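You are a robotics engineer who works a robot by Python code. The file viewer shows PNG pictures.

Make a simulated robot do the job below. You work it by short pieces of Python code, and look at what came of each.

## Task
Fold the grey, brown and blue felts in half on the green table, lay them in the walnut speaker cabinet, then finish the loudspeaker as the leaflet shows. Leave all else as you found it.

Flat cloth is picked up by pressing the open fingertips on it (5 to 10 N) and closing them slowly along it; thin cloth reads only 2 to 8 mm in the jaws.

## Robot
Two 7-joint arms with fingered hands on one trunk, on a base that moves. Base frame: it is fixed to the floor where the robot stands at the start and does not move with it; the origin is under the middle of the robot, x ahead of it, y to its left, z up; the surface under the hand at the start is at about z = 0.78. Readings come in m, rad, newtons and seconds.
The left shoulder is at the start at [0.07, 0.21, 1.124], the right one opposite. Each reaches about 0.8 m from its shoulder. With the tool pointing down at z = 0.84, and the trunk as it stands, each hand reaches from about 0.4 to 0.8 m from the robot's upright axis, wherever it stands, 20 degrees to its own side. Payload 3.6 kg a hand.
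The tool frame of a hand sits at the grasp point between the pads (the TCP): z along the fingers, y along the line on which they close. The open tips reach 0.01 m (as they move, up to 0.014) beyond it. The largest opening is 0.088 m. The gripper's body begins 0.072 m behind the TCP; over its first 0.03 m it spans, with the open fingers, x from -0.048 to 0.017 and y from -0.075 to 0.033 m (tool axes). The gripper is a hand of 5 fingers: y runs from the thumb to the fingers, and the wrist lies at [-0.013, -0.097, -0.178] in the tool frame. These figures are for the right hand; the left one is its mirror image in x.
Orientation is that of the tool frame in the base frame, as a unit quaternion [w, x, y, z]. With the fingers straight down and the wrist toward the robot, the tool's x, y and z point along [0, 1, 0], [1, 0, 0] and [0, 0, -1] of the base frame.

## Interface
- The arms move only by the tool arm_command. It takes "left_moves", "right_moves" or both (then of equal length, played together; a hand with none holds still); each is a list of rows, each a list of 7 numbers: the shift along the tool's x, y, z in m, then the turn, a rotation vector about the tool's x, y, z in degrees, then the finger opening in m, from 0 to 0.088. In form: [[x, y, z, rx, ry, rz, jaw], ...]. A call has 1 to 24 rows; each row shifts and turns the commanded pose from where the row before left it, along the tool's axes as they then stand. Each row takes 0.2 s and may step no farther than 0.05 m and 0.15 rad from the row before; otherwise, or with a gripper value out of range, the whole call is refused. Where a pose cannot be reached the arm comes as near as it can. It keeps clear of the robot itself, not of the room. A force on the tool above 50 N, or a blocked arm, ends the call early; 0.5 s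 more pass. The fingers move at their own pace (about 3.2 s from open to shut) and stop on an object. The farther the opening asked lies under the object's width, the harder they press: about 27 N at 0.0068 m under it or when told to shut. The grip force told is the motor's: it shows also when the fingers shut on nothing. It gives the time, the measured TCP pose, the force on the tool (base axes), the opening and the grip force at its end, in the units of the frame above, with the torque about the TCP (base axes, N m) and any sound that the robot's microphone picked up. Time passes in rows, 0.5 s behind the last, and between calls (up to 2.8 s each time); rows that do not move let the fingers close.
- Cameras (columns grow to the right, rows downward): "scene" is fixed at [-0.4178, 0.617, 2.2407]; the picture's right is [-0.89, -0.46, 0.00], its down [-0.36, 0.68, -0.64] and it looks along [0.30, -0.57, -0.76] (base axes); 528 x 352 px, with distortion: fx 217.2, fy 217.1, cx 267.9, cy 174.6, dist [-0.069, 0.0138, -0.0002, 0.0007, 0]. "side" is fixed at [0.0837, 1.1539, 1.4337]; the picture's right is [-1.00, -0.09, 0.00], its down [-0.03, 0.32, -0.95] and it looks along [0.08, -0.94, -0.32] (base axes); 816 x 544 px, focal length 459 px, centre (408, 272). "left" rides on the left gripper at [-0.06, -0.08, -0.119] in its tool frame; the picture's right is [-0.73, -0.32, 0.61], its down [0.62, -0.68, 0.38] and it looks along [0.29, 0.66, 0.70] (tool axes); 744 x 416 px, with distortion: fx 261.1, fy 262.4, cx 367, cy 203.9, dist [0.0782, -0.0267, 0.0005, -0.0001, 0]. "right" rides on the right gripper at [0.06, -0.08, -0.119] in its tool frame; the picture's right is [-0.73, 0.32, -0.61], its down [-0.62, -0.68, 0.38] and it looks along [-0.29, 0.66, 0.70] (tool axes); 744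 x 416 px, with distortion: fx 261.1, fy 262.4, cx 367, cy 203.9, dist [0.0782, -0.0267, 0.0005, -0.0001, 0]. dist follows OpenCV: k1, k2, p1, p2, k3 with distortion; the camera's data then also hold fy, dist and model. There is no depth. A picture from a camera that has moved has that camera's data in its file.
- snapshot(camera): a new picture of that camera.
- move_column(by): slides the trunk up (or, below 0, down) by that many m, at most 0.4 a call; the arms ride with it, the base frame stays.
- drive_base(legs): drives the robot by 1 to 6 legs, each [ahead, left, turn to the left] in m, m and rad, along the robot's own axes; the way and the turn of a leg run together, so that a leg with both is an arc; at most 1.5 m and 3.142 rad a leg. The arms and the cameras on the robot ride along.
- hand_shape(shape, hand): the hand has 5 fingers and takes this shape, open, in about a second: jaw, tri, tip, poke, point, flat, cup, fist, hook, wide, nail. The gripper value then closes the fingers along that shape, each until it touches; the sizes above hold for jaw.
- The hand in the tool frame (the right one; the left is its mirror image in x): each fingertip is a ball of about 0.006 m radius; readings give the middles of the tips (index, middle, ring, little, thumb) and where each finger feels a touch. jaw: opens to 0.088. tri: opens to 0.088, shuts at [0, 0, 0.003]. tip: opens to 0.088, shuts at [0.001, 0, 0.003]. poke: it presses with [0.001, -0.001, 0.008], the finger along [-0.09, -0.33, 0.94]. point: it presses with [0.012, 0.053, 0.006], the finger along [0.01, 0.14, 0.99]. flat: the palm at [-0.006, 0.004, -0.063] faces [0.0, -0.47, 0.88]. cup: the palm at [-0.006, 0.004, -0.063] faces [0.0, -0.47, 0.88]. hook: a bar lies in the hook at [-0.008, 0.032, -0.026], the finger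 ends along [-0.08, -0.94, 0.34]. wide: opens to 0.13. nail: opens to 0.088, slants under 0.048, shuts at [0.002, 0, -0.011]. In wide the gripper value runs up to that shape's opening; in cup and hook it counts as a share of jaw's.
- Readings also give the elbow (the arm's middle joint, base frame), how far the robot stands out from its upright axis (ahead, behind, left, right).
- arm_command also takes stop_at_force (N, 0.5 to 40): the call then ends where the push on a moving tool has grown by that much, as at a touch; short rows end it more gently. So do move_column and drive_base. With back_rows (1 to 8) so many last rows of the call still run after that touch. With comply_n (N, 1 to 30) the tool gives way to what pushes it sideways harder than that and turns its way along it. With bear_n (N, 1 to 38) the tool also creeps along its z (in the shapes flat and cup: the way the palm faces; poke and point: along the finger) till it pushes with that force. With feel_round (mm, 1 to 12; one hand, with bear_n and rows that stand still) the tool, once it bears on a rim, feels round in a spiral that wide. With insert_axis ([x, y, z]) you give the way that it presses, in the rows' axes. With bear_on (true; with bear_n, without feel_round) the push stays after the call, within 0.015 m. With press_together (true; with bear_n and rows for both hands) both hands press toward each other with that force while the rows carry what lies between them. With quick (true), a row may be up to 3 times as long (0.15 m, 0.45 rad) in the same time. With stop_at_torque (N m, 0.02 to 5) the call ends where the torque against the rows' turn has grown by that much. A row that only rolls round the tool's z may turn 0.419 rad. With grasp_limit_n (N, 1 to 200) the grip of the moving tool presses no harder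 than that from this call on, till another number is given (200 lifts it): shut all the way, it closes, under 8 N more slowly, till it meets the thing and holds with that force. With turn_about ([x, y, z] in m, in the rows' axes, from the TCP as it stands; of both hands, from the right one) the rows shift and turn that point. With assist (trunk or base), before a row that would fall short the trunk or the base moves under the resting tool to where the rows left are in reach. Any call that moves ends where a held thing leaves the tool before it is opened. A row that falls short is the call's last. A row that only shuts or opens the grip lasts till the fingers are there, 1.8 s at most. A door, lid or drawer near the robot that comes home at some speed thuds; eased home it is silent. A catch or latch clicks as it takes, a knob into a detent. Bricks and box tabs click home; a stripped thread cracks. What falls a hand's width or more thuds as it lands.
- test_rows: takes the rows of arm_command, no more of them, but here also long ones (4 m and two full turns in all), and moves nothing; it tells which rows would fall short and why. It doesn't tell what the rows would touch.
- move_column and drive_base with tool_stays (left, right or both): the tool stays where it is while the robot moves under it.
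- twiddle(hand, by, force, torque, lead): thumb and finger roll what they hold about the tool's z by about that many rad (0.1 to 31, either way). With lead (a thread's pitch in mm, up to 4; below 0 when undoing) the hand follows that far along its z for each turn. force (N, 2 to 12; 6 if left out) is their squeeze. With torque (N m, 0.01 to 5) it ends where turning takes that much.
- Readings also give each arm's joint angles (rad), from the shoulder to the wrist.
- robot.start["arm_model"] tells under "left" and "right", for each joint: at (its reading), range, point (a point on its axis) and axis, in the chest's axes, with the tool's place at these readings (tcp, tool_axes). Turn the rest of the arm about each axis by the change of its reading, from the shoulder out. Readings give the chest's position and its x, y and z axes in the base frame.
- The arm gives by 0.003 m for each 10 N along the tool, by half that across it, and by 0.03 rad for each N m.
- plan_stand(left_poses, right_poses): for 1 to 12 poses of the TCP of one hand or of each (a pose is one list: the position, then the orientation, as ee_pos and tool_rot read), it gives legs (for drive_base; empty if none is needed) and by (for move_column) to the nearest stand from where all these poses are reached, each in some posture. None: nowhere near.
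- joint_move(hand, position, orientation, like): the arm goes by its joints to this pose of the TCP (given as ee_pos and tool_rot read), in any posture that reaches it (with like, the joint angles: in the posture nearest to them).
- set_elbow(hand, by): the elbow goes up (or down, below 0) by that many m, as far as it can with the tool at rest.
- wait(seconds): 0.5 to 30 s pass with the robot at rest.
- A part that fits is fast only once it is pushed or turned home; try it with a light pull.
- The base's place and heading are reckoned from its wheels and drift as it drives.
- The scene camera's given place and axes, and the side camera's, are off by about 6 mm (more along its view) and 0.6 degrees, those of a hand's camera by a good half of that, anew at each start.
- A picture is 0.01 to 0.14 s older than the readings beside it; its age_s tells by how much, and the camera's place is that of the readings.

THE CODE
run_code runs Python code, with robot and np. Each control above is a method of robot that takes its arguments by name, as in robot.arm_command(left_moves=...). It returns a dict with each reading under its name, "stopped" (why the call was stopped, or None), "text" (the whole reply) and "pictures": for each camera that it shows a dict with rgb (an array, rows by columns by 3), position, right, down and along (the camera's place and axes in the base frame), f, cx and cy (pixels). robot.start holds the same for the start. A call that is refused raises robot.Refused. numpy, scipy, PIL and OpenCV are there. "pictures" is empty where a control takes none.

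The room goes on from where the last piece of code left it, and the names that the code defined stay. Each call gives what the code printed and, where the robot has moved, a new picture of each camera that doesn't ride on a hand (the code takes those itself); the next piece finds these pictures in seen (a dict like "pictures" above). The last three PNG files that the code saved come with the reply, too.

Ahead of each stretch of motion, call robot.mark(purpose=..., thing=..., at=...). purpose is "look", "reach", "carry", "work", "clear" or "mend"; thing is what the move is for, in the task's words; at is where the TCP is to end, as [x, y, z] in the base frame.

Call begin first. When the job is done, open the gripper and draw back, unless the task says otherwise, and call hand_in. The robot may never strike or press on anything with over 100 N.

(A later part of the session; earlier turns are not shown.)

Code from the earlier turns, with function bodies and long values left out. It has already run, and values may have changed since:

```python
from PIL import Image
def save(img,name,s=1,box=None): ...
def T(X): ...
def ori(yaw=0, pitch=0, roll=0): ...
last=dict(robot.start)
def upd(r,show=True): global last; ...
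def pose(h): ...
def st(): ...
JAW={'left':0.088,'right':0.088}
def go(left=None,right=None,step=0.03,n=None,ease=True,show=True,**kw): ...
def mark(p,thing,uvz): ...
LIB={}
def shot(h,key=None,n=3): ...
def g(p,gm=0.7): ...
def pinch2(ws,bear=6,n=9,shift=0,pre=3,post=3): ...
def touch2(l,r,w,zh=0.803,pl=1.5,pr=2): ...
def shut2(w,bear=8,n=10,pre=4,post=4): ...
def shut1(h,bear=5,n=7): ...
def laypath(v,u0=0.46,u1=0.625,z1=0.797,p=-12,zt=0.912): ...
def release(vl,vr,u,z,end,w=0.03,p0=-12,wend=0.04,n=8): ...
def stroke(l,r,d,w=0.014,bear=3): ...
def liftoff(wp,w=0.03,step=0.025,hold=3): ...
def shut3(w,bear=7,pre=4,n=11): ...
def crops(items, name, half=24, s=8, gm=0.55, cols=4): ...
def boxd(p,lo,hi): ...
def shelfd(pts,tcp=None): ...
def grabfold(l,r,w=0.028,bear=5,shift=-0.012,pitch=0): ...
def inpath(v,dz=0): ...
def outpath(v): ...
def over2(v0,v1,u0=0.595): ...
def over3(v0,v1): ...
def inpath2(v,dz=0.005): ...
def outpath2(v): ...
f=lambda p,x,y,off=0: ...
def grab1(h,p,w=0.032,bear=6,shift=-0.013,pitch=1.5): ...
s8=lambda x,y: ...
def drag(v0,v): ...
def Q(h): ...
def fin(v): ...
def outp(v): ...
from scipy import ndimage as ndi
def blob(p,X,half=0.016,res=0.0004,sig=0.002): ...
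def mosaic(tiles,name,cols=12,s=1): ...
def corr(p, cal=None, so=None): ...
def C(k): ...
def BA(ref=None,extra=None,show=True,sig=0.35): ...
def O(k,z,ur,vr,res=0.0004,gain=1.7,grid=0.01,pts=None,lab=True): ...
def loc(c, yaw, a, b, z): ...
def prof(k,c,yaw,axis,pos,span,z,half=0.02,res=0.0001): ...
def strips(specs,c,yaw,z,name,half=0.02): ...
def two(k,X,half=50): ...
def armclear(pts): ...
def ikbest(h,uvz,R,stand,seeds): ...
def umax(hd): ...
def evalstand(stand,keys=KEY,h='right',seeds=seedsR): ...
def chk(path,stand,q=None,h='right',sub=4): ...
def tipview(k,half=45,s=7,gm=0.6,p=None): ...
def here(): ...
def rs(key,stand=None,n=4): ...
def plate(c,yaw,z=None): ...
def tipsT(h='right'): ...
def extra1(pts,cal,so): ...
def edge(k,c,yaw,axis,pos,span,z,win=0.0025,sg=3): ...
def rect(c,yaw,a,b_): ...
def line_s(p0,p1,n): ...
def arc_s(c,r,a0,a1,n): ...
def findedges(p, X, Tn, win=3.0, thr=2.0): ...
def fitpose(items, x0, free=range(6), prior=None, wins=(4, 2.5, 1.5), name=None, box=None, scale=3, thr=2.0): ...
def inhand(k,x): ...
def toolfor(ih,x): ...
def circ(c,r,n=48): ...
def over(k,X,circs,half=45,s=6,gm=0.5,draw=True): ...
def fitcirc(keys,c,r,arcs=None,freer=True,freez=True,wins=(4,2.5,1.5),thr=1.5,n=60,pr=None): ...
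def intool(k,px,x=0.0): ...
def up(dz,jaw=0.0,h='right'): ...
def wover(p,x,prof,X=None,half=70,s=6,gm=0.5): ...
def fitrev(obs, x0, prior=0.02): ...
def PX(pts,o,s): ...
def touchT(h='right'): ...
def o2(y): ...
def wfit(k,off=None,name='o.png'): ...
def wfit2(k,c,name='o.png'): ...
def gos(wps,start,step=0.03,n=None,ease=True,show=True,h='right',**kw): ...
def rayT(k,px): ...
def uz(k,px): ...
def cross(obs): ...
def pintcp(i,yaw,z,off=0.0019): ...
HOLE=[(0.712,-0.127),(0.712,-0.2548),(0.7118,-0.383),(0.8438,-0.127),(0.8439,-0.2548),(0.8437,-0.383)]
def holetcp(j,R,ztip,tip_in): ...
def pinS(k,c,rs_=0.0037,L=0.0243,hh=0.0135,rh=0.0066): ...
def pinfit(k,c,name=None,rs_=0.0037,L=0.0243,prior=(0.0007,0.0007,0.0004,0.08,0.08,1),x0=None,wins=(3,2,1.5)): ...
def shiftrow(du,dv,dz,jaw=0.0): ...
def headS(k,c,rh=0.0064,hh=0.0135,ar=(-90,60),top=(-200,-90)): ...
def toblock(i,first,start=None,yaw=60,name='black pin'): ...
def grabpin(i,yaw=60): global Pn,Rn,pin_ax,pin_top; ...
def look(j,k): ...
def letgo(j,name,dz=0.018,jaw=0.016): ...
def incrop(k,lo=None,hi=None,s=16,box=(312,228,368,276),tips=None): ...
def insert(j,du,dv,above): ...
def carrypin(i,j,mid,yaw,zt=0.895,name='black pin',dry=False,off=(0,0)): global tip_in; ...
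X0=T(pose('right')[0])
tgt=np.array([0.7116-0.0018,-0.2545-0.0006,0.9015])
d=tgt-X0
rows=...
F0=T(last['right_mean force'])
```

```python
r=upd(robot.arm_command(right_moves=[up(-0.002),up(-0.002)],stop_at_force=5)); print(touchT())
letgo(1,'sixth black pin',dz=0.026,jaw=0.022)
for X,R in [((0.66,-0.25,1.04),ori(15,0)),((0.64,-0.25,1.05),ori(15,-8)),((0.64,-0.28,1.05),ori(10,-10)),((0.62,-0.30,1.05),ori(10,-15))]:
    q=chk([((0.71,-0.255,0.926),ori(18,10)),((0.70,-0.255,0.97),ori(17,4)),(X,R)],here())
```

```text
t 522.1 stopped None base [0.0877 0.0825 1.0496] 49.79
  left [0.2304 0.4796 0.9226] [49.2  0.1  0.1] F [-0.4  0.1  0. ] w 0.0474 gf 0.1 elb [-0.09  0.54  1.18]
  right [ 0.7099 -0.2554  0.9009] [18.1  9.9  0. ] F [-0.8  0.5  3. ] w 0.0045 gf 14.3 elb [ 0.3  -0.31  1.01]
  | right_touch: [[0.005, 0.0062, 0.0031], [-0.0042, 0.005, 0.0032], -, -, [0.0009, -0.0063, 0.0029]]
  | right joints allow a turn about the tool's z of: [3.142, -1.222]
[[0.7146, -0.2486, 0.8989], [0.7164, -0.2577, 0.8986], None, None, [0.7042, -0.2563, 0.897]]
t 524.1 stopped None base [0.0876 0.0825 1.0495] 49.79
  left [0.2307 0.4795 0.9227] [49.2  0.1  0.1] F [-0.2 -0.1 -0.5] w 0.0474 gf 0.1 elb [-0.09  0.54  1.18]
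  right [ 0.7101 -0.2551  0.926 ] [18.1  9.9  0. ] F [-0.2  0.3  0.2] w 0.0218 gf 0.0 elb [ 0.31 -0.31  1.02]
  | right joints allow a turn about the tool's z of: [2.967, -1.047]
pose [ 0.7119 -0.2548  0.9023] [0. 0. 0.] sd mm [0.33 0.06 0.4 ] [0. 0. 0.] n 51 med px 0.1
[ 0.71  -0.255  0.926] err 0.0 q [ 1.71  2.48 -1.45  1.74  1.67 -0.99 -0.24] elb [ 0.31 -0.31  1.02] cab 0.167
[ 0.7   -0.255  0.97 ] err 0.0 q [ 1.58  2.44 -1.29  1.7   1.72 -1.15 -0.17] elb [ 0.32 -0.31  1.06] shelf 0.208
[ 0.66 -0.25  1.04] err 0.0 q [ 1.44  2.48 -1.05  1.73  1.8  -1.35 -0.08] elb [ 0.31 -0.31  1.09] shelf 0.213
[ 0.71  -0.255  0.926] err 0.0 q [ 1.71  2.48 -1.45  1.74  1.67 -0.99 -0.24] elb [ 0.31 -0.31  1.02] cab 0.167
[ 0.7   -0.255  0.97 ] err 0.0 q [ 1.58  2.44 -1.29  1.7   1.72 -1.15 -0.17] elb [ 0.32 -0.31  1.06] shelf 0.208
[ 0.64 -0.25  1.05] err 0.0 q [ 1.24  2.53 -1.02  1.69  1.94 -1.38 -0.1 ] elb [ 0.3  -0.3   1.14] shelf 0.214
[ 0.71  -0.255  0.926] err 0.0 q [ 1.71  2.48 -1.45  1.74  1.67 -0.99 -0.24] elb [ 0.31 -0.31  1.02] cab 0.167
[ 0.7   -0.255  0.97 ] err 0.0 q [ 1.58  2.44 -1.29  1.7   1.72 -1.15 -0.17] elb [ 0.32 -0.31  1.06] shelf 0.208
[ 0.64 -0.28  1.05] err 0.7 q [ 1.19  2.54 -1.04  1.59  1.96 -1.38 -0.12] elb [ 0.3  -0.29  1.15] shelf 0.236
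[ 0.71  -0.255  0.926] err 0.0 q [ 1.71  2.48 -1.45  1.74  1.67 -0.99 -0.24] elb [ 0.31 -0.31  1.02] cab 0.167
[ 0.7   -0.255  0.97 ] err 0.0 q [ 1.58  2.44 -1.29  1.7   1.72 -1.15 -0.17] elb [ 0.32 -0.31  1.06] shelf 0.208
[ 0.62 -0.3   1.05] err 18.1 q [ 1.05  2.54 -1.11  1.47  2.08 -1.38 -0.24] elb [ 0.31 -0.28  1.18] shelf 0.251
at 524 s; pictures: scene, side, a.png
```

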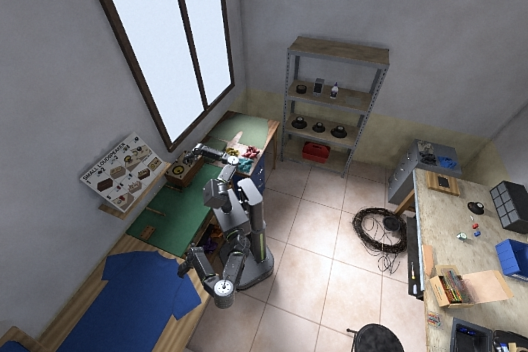

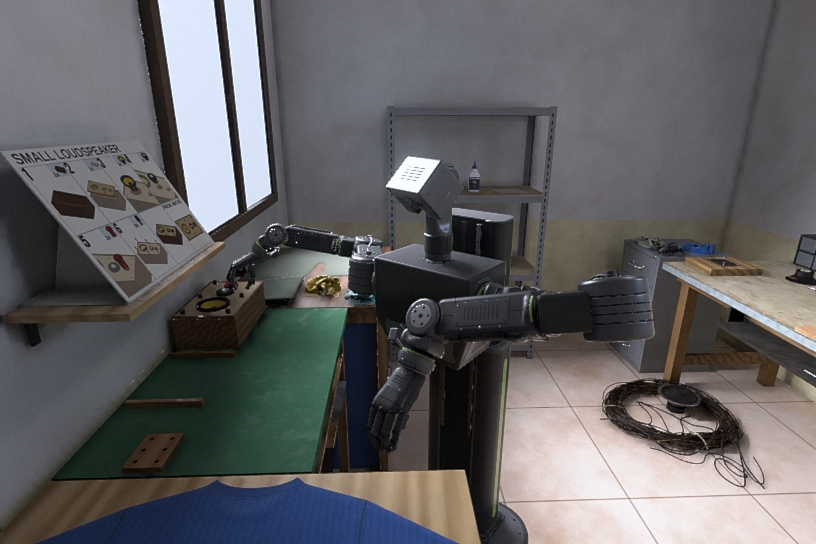

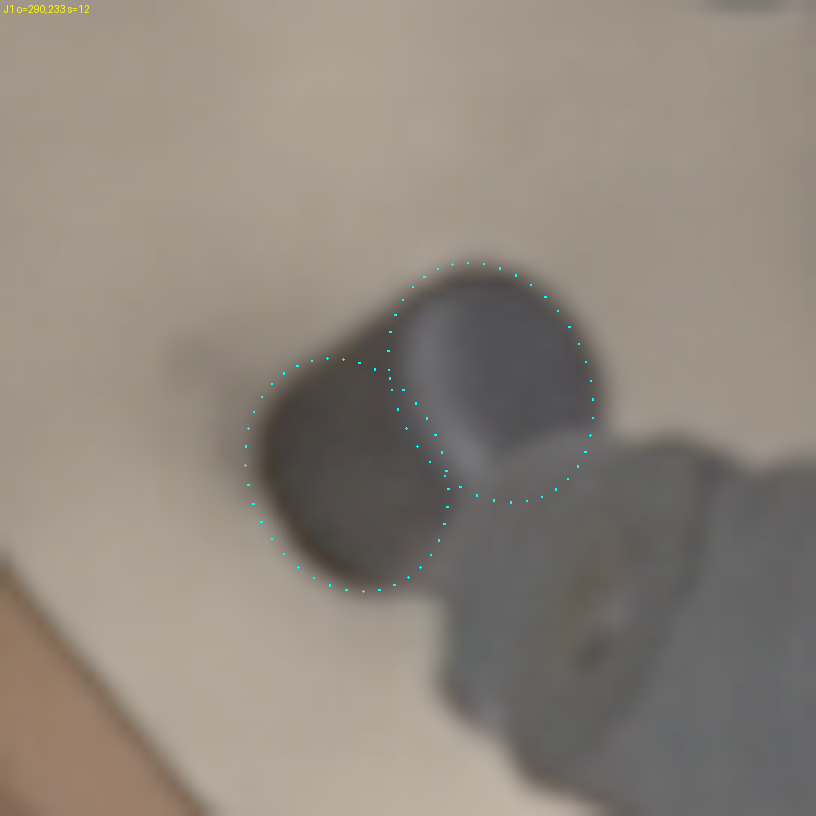

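```python
mark('clear','loudspeaker',(0.66,-0.25,1.04))
r=go(right=[((0.703,-0.255,0.965),ori(17,5),0.045),((0.66,-0.25,1.04),ori(15,0),0.088)],n=10)
p=rs('Z1',n=8); save(g(p,0.6),'/tmp/a.png',2)
Image.fromarray(O('Z1',0.895,(0.67,0.89),(-0.43,-0.08),0.00025,gain=1.6,grid=None)).save('/tmp/b.png')
s=shot('side','SZ',8); save(g(s,0.6),'/tmp/c.png',4,(0,120,400,500))
```

```text
t 526.6 stopped None base [0.0877 0.0825 1.0499] 49.79
  left [0.2305 0.4795 0.9226] [49.2  0.1  0.1] F [-0.3 -0.1 -0.2] w 0.0474 gf 0.0 elb [-0.09  0.54  1.18]
  right [ 0.66   -0.2499  1.0398] [15.1  0.1 -0.2] F [-0.7 -0.   0.9] w 0.0792 gf 0.1 elb [ 0.3  -0.31  1.1 ]
  | right joints allow a turn about the tool's z of: [1.047, -0.873]
at 536 s; pictures: scene, side, a.png, b.png, c.png
```

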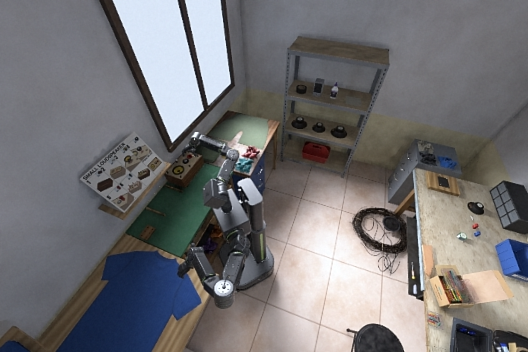

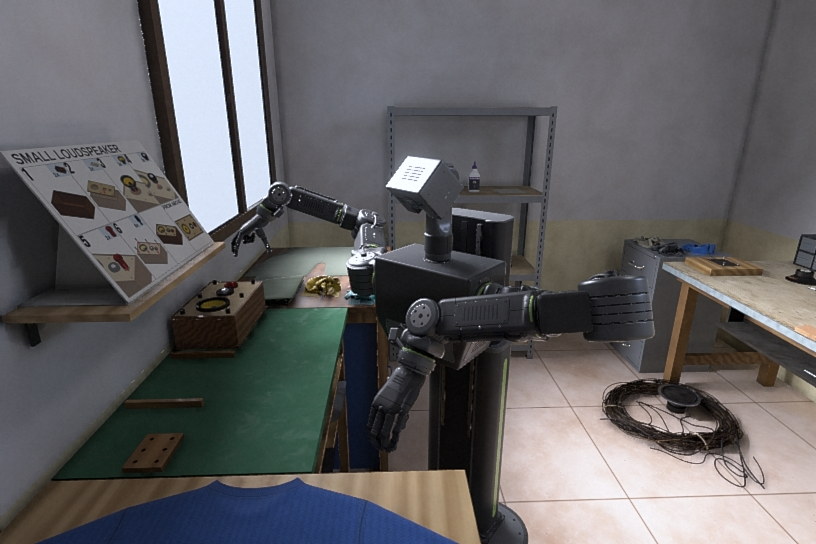

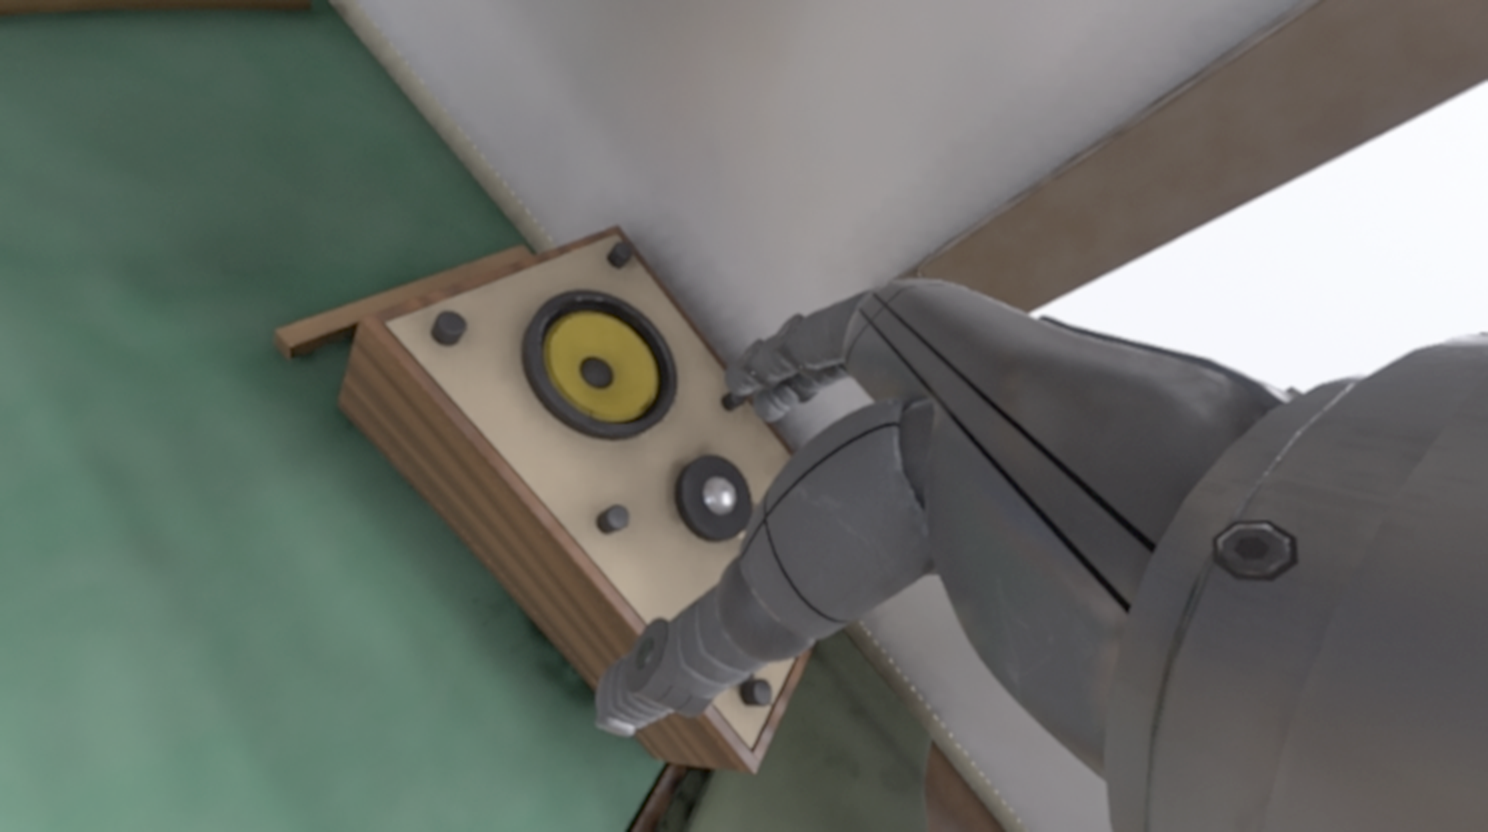

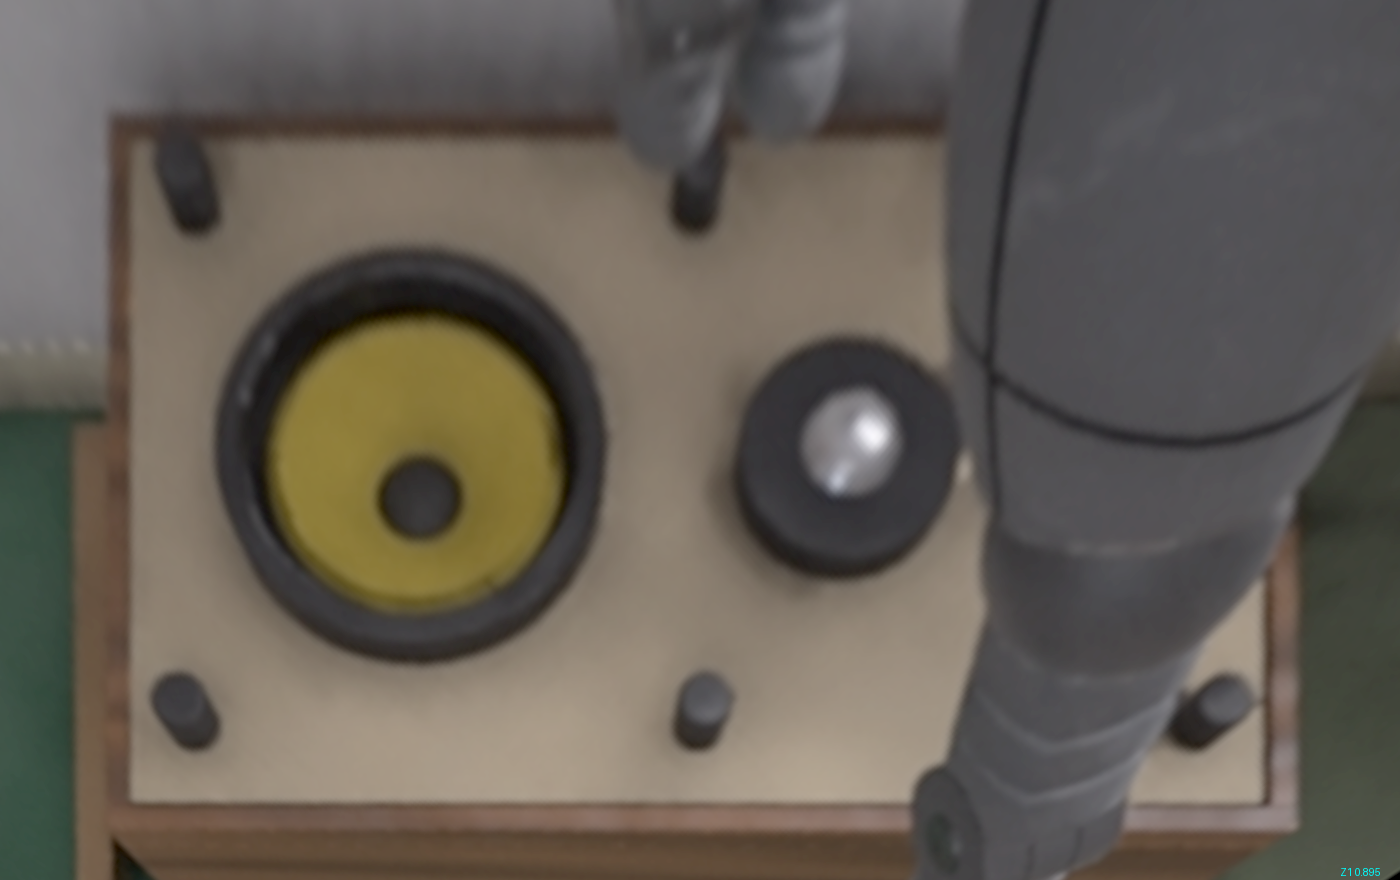

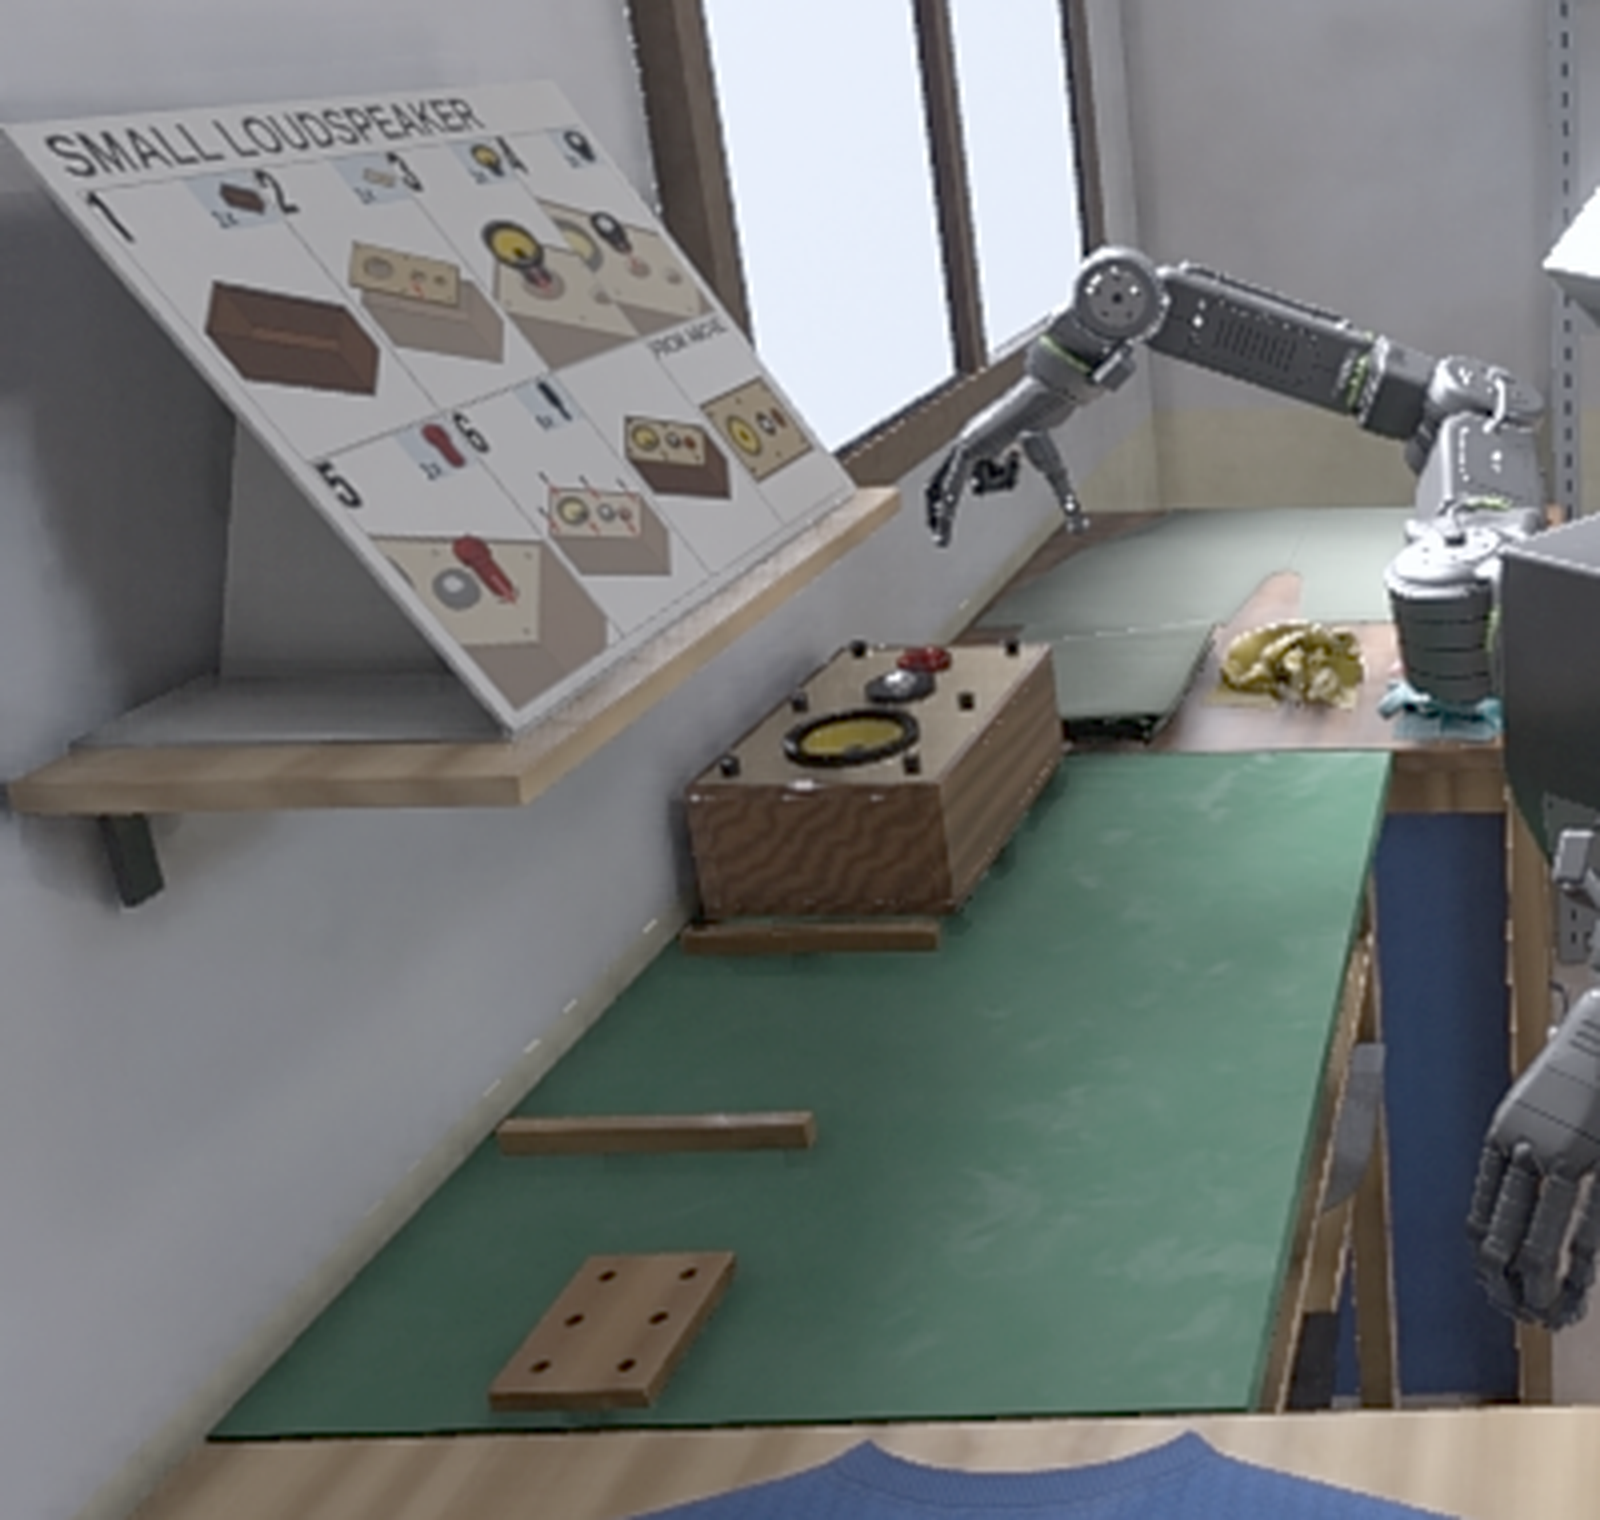

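```python
s0=robot.start['pictures']['side']['rgb']; c0=robot.start['pictures']['scene']['rgb']
s1=LIB['SZ']['rgb']; c1=shot('scene',None,6)['rgb']
def df(a,b):
    d=np.abs(ndi.gaussian_filter(a.astype(float)-b.astype(float),(1,1,0))).max(2); return np.dstack([np.clip(d*4,0,255)]*3).astype(np.uint8)
Image.fromarray(np.hstack([np.asarray(s0,np.uint8),df(s0,s1)])).save('/tmp/a.png')
Image.fromarray(np.hstack([np.asarray(c0,np.uint8),np.asarray(c1,np.uint8),df(c0,c1)])).resize((1980,440),Image.LANCZOS).save('/tmp/b.png')
```

```text
at 541 s; pictures: a.png, b.png
```

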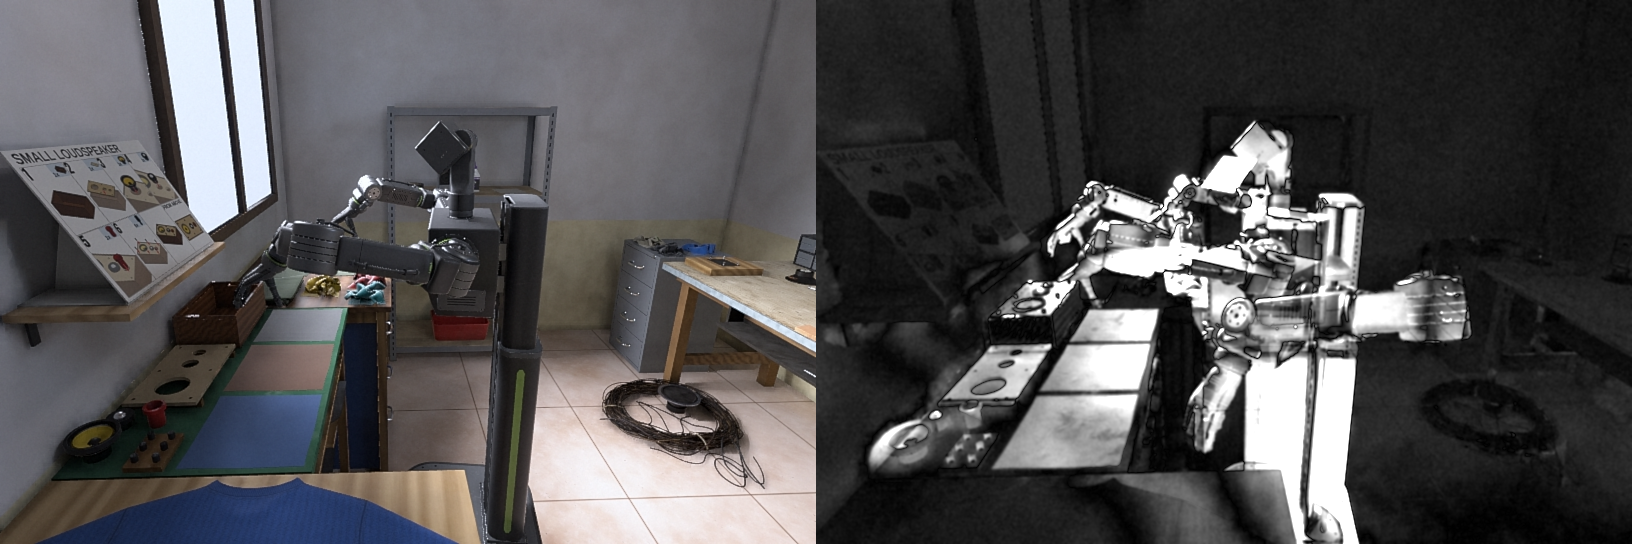

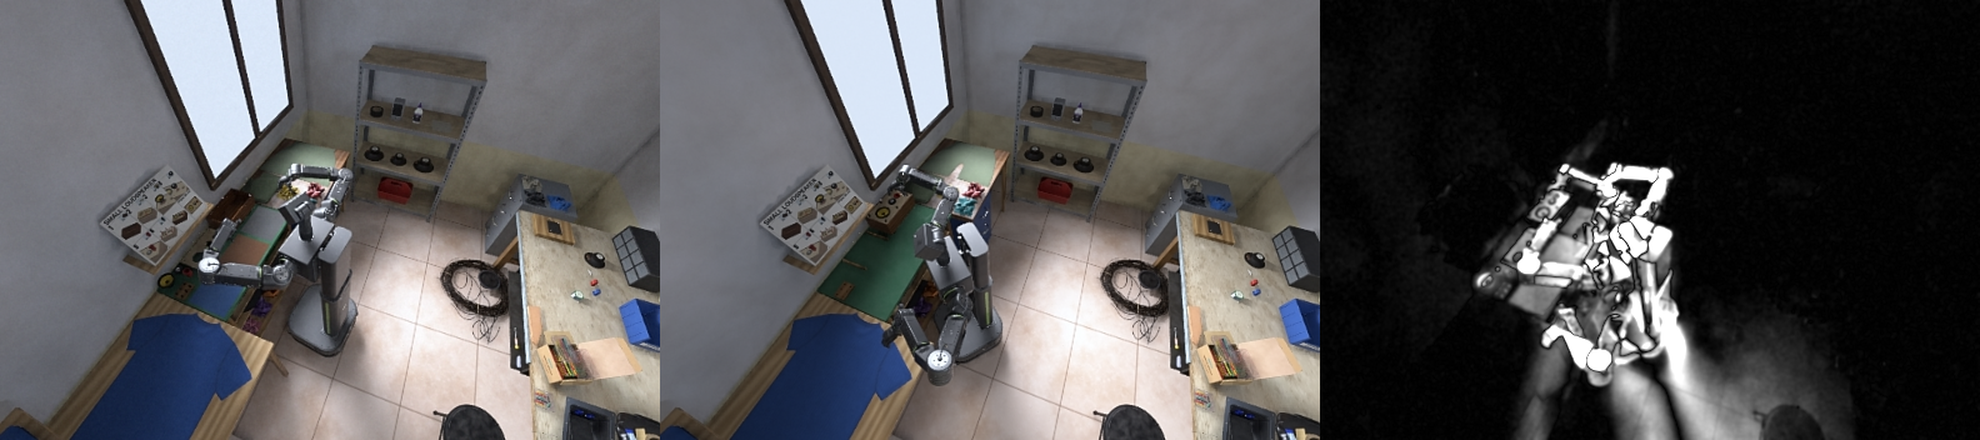

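Request:
hand_in()

```text
Handed in.
```

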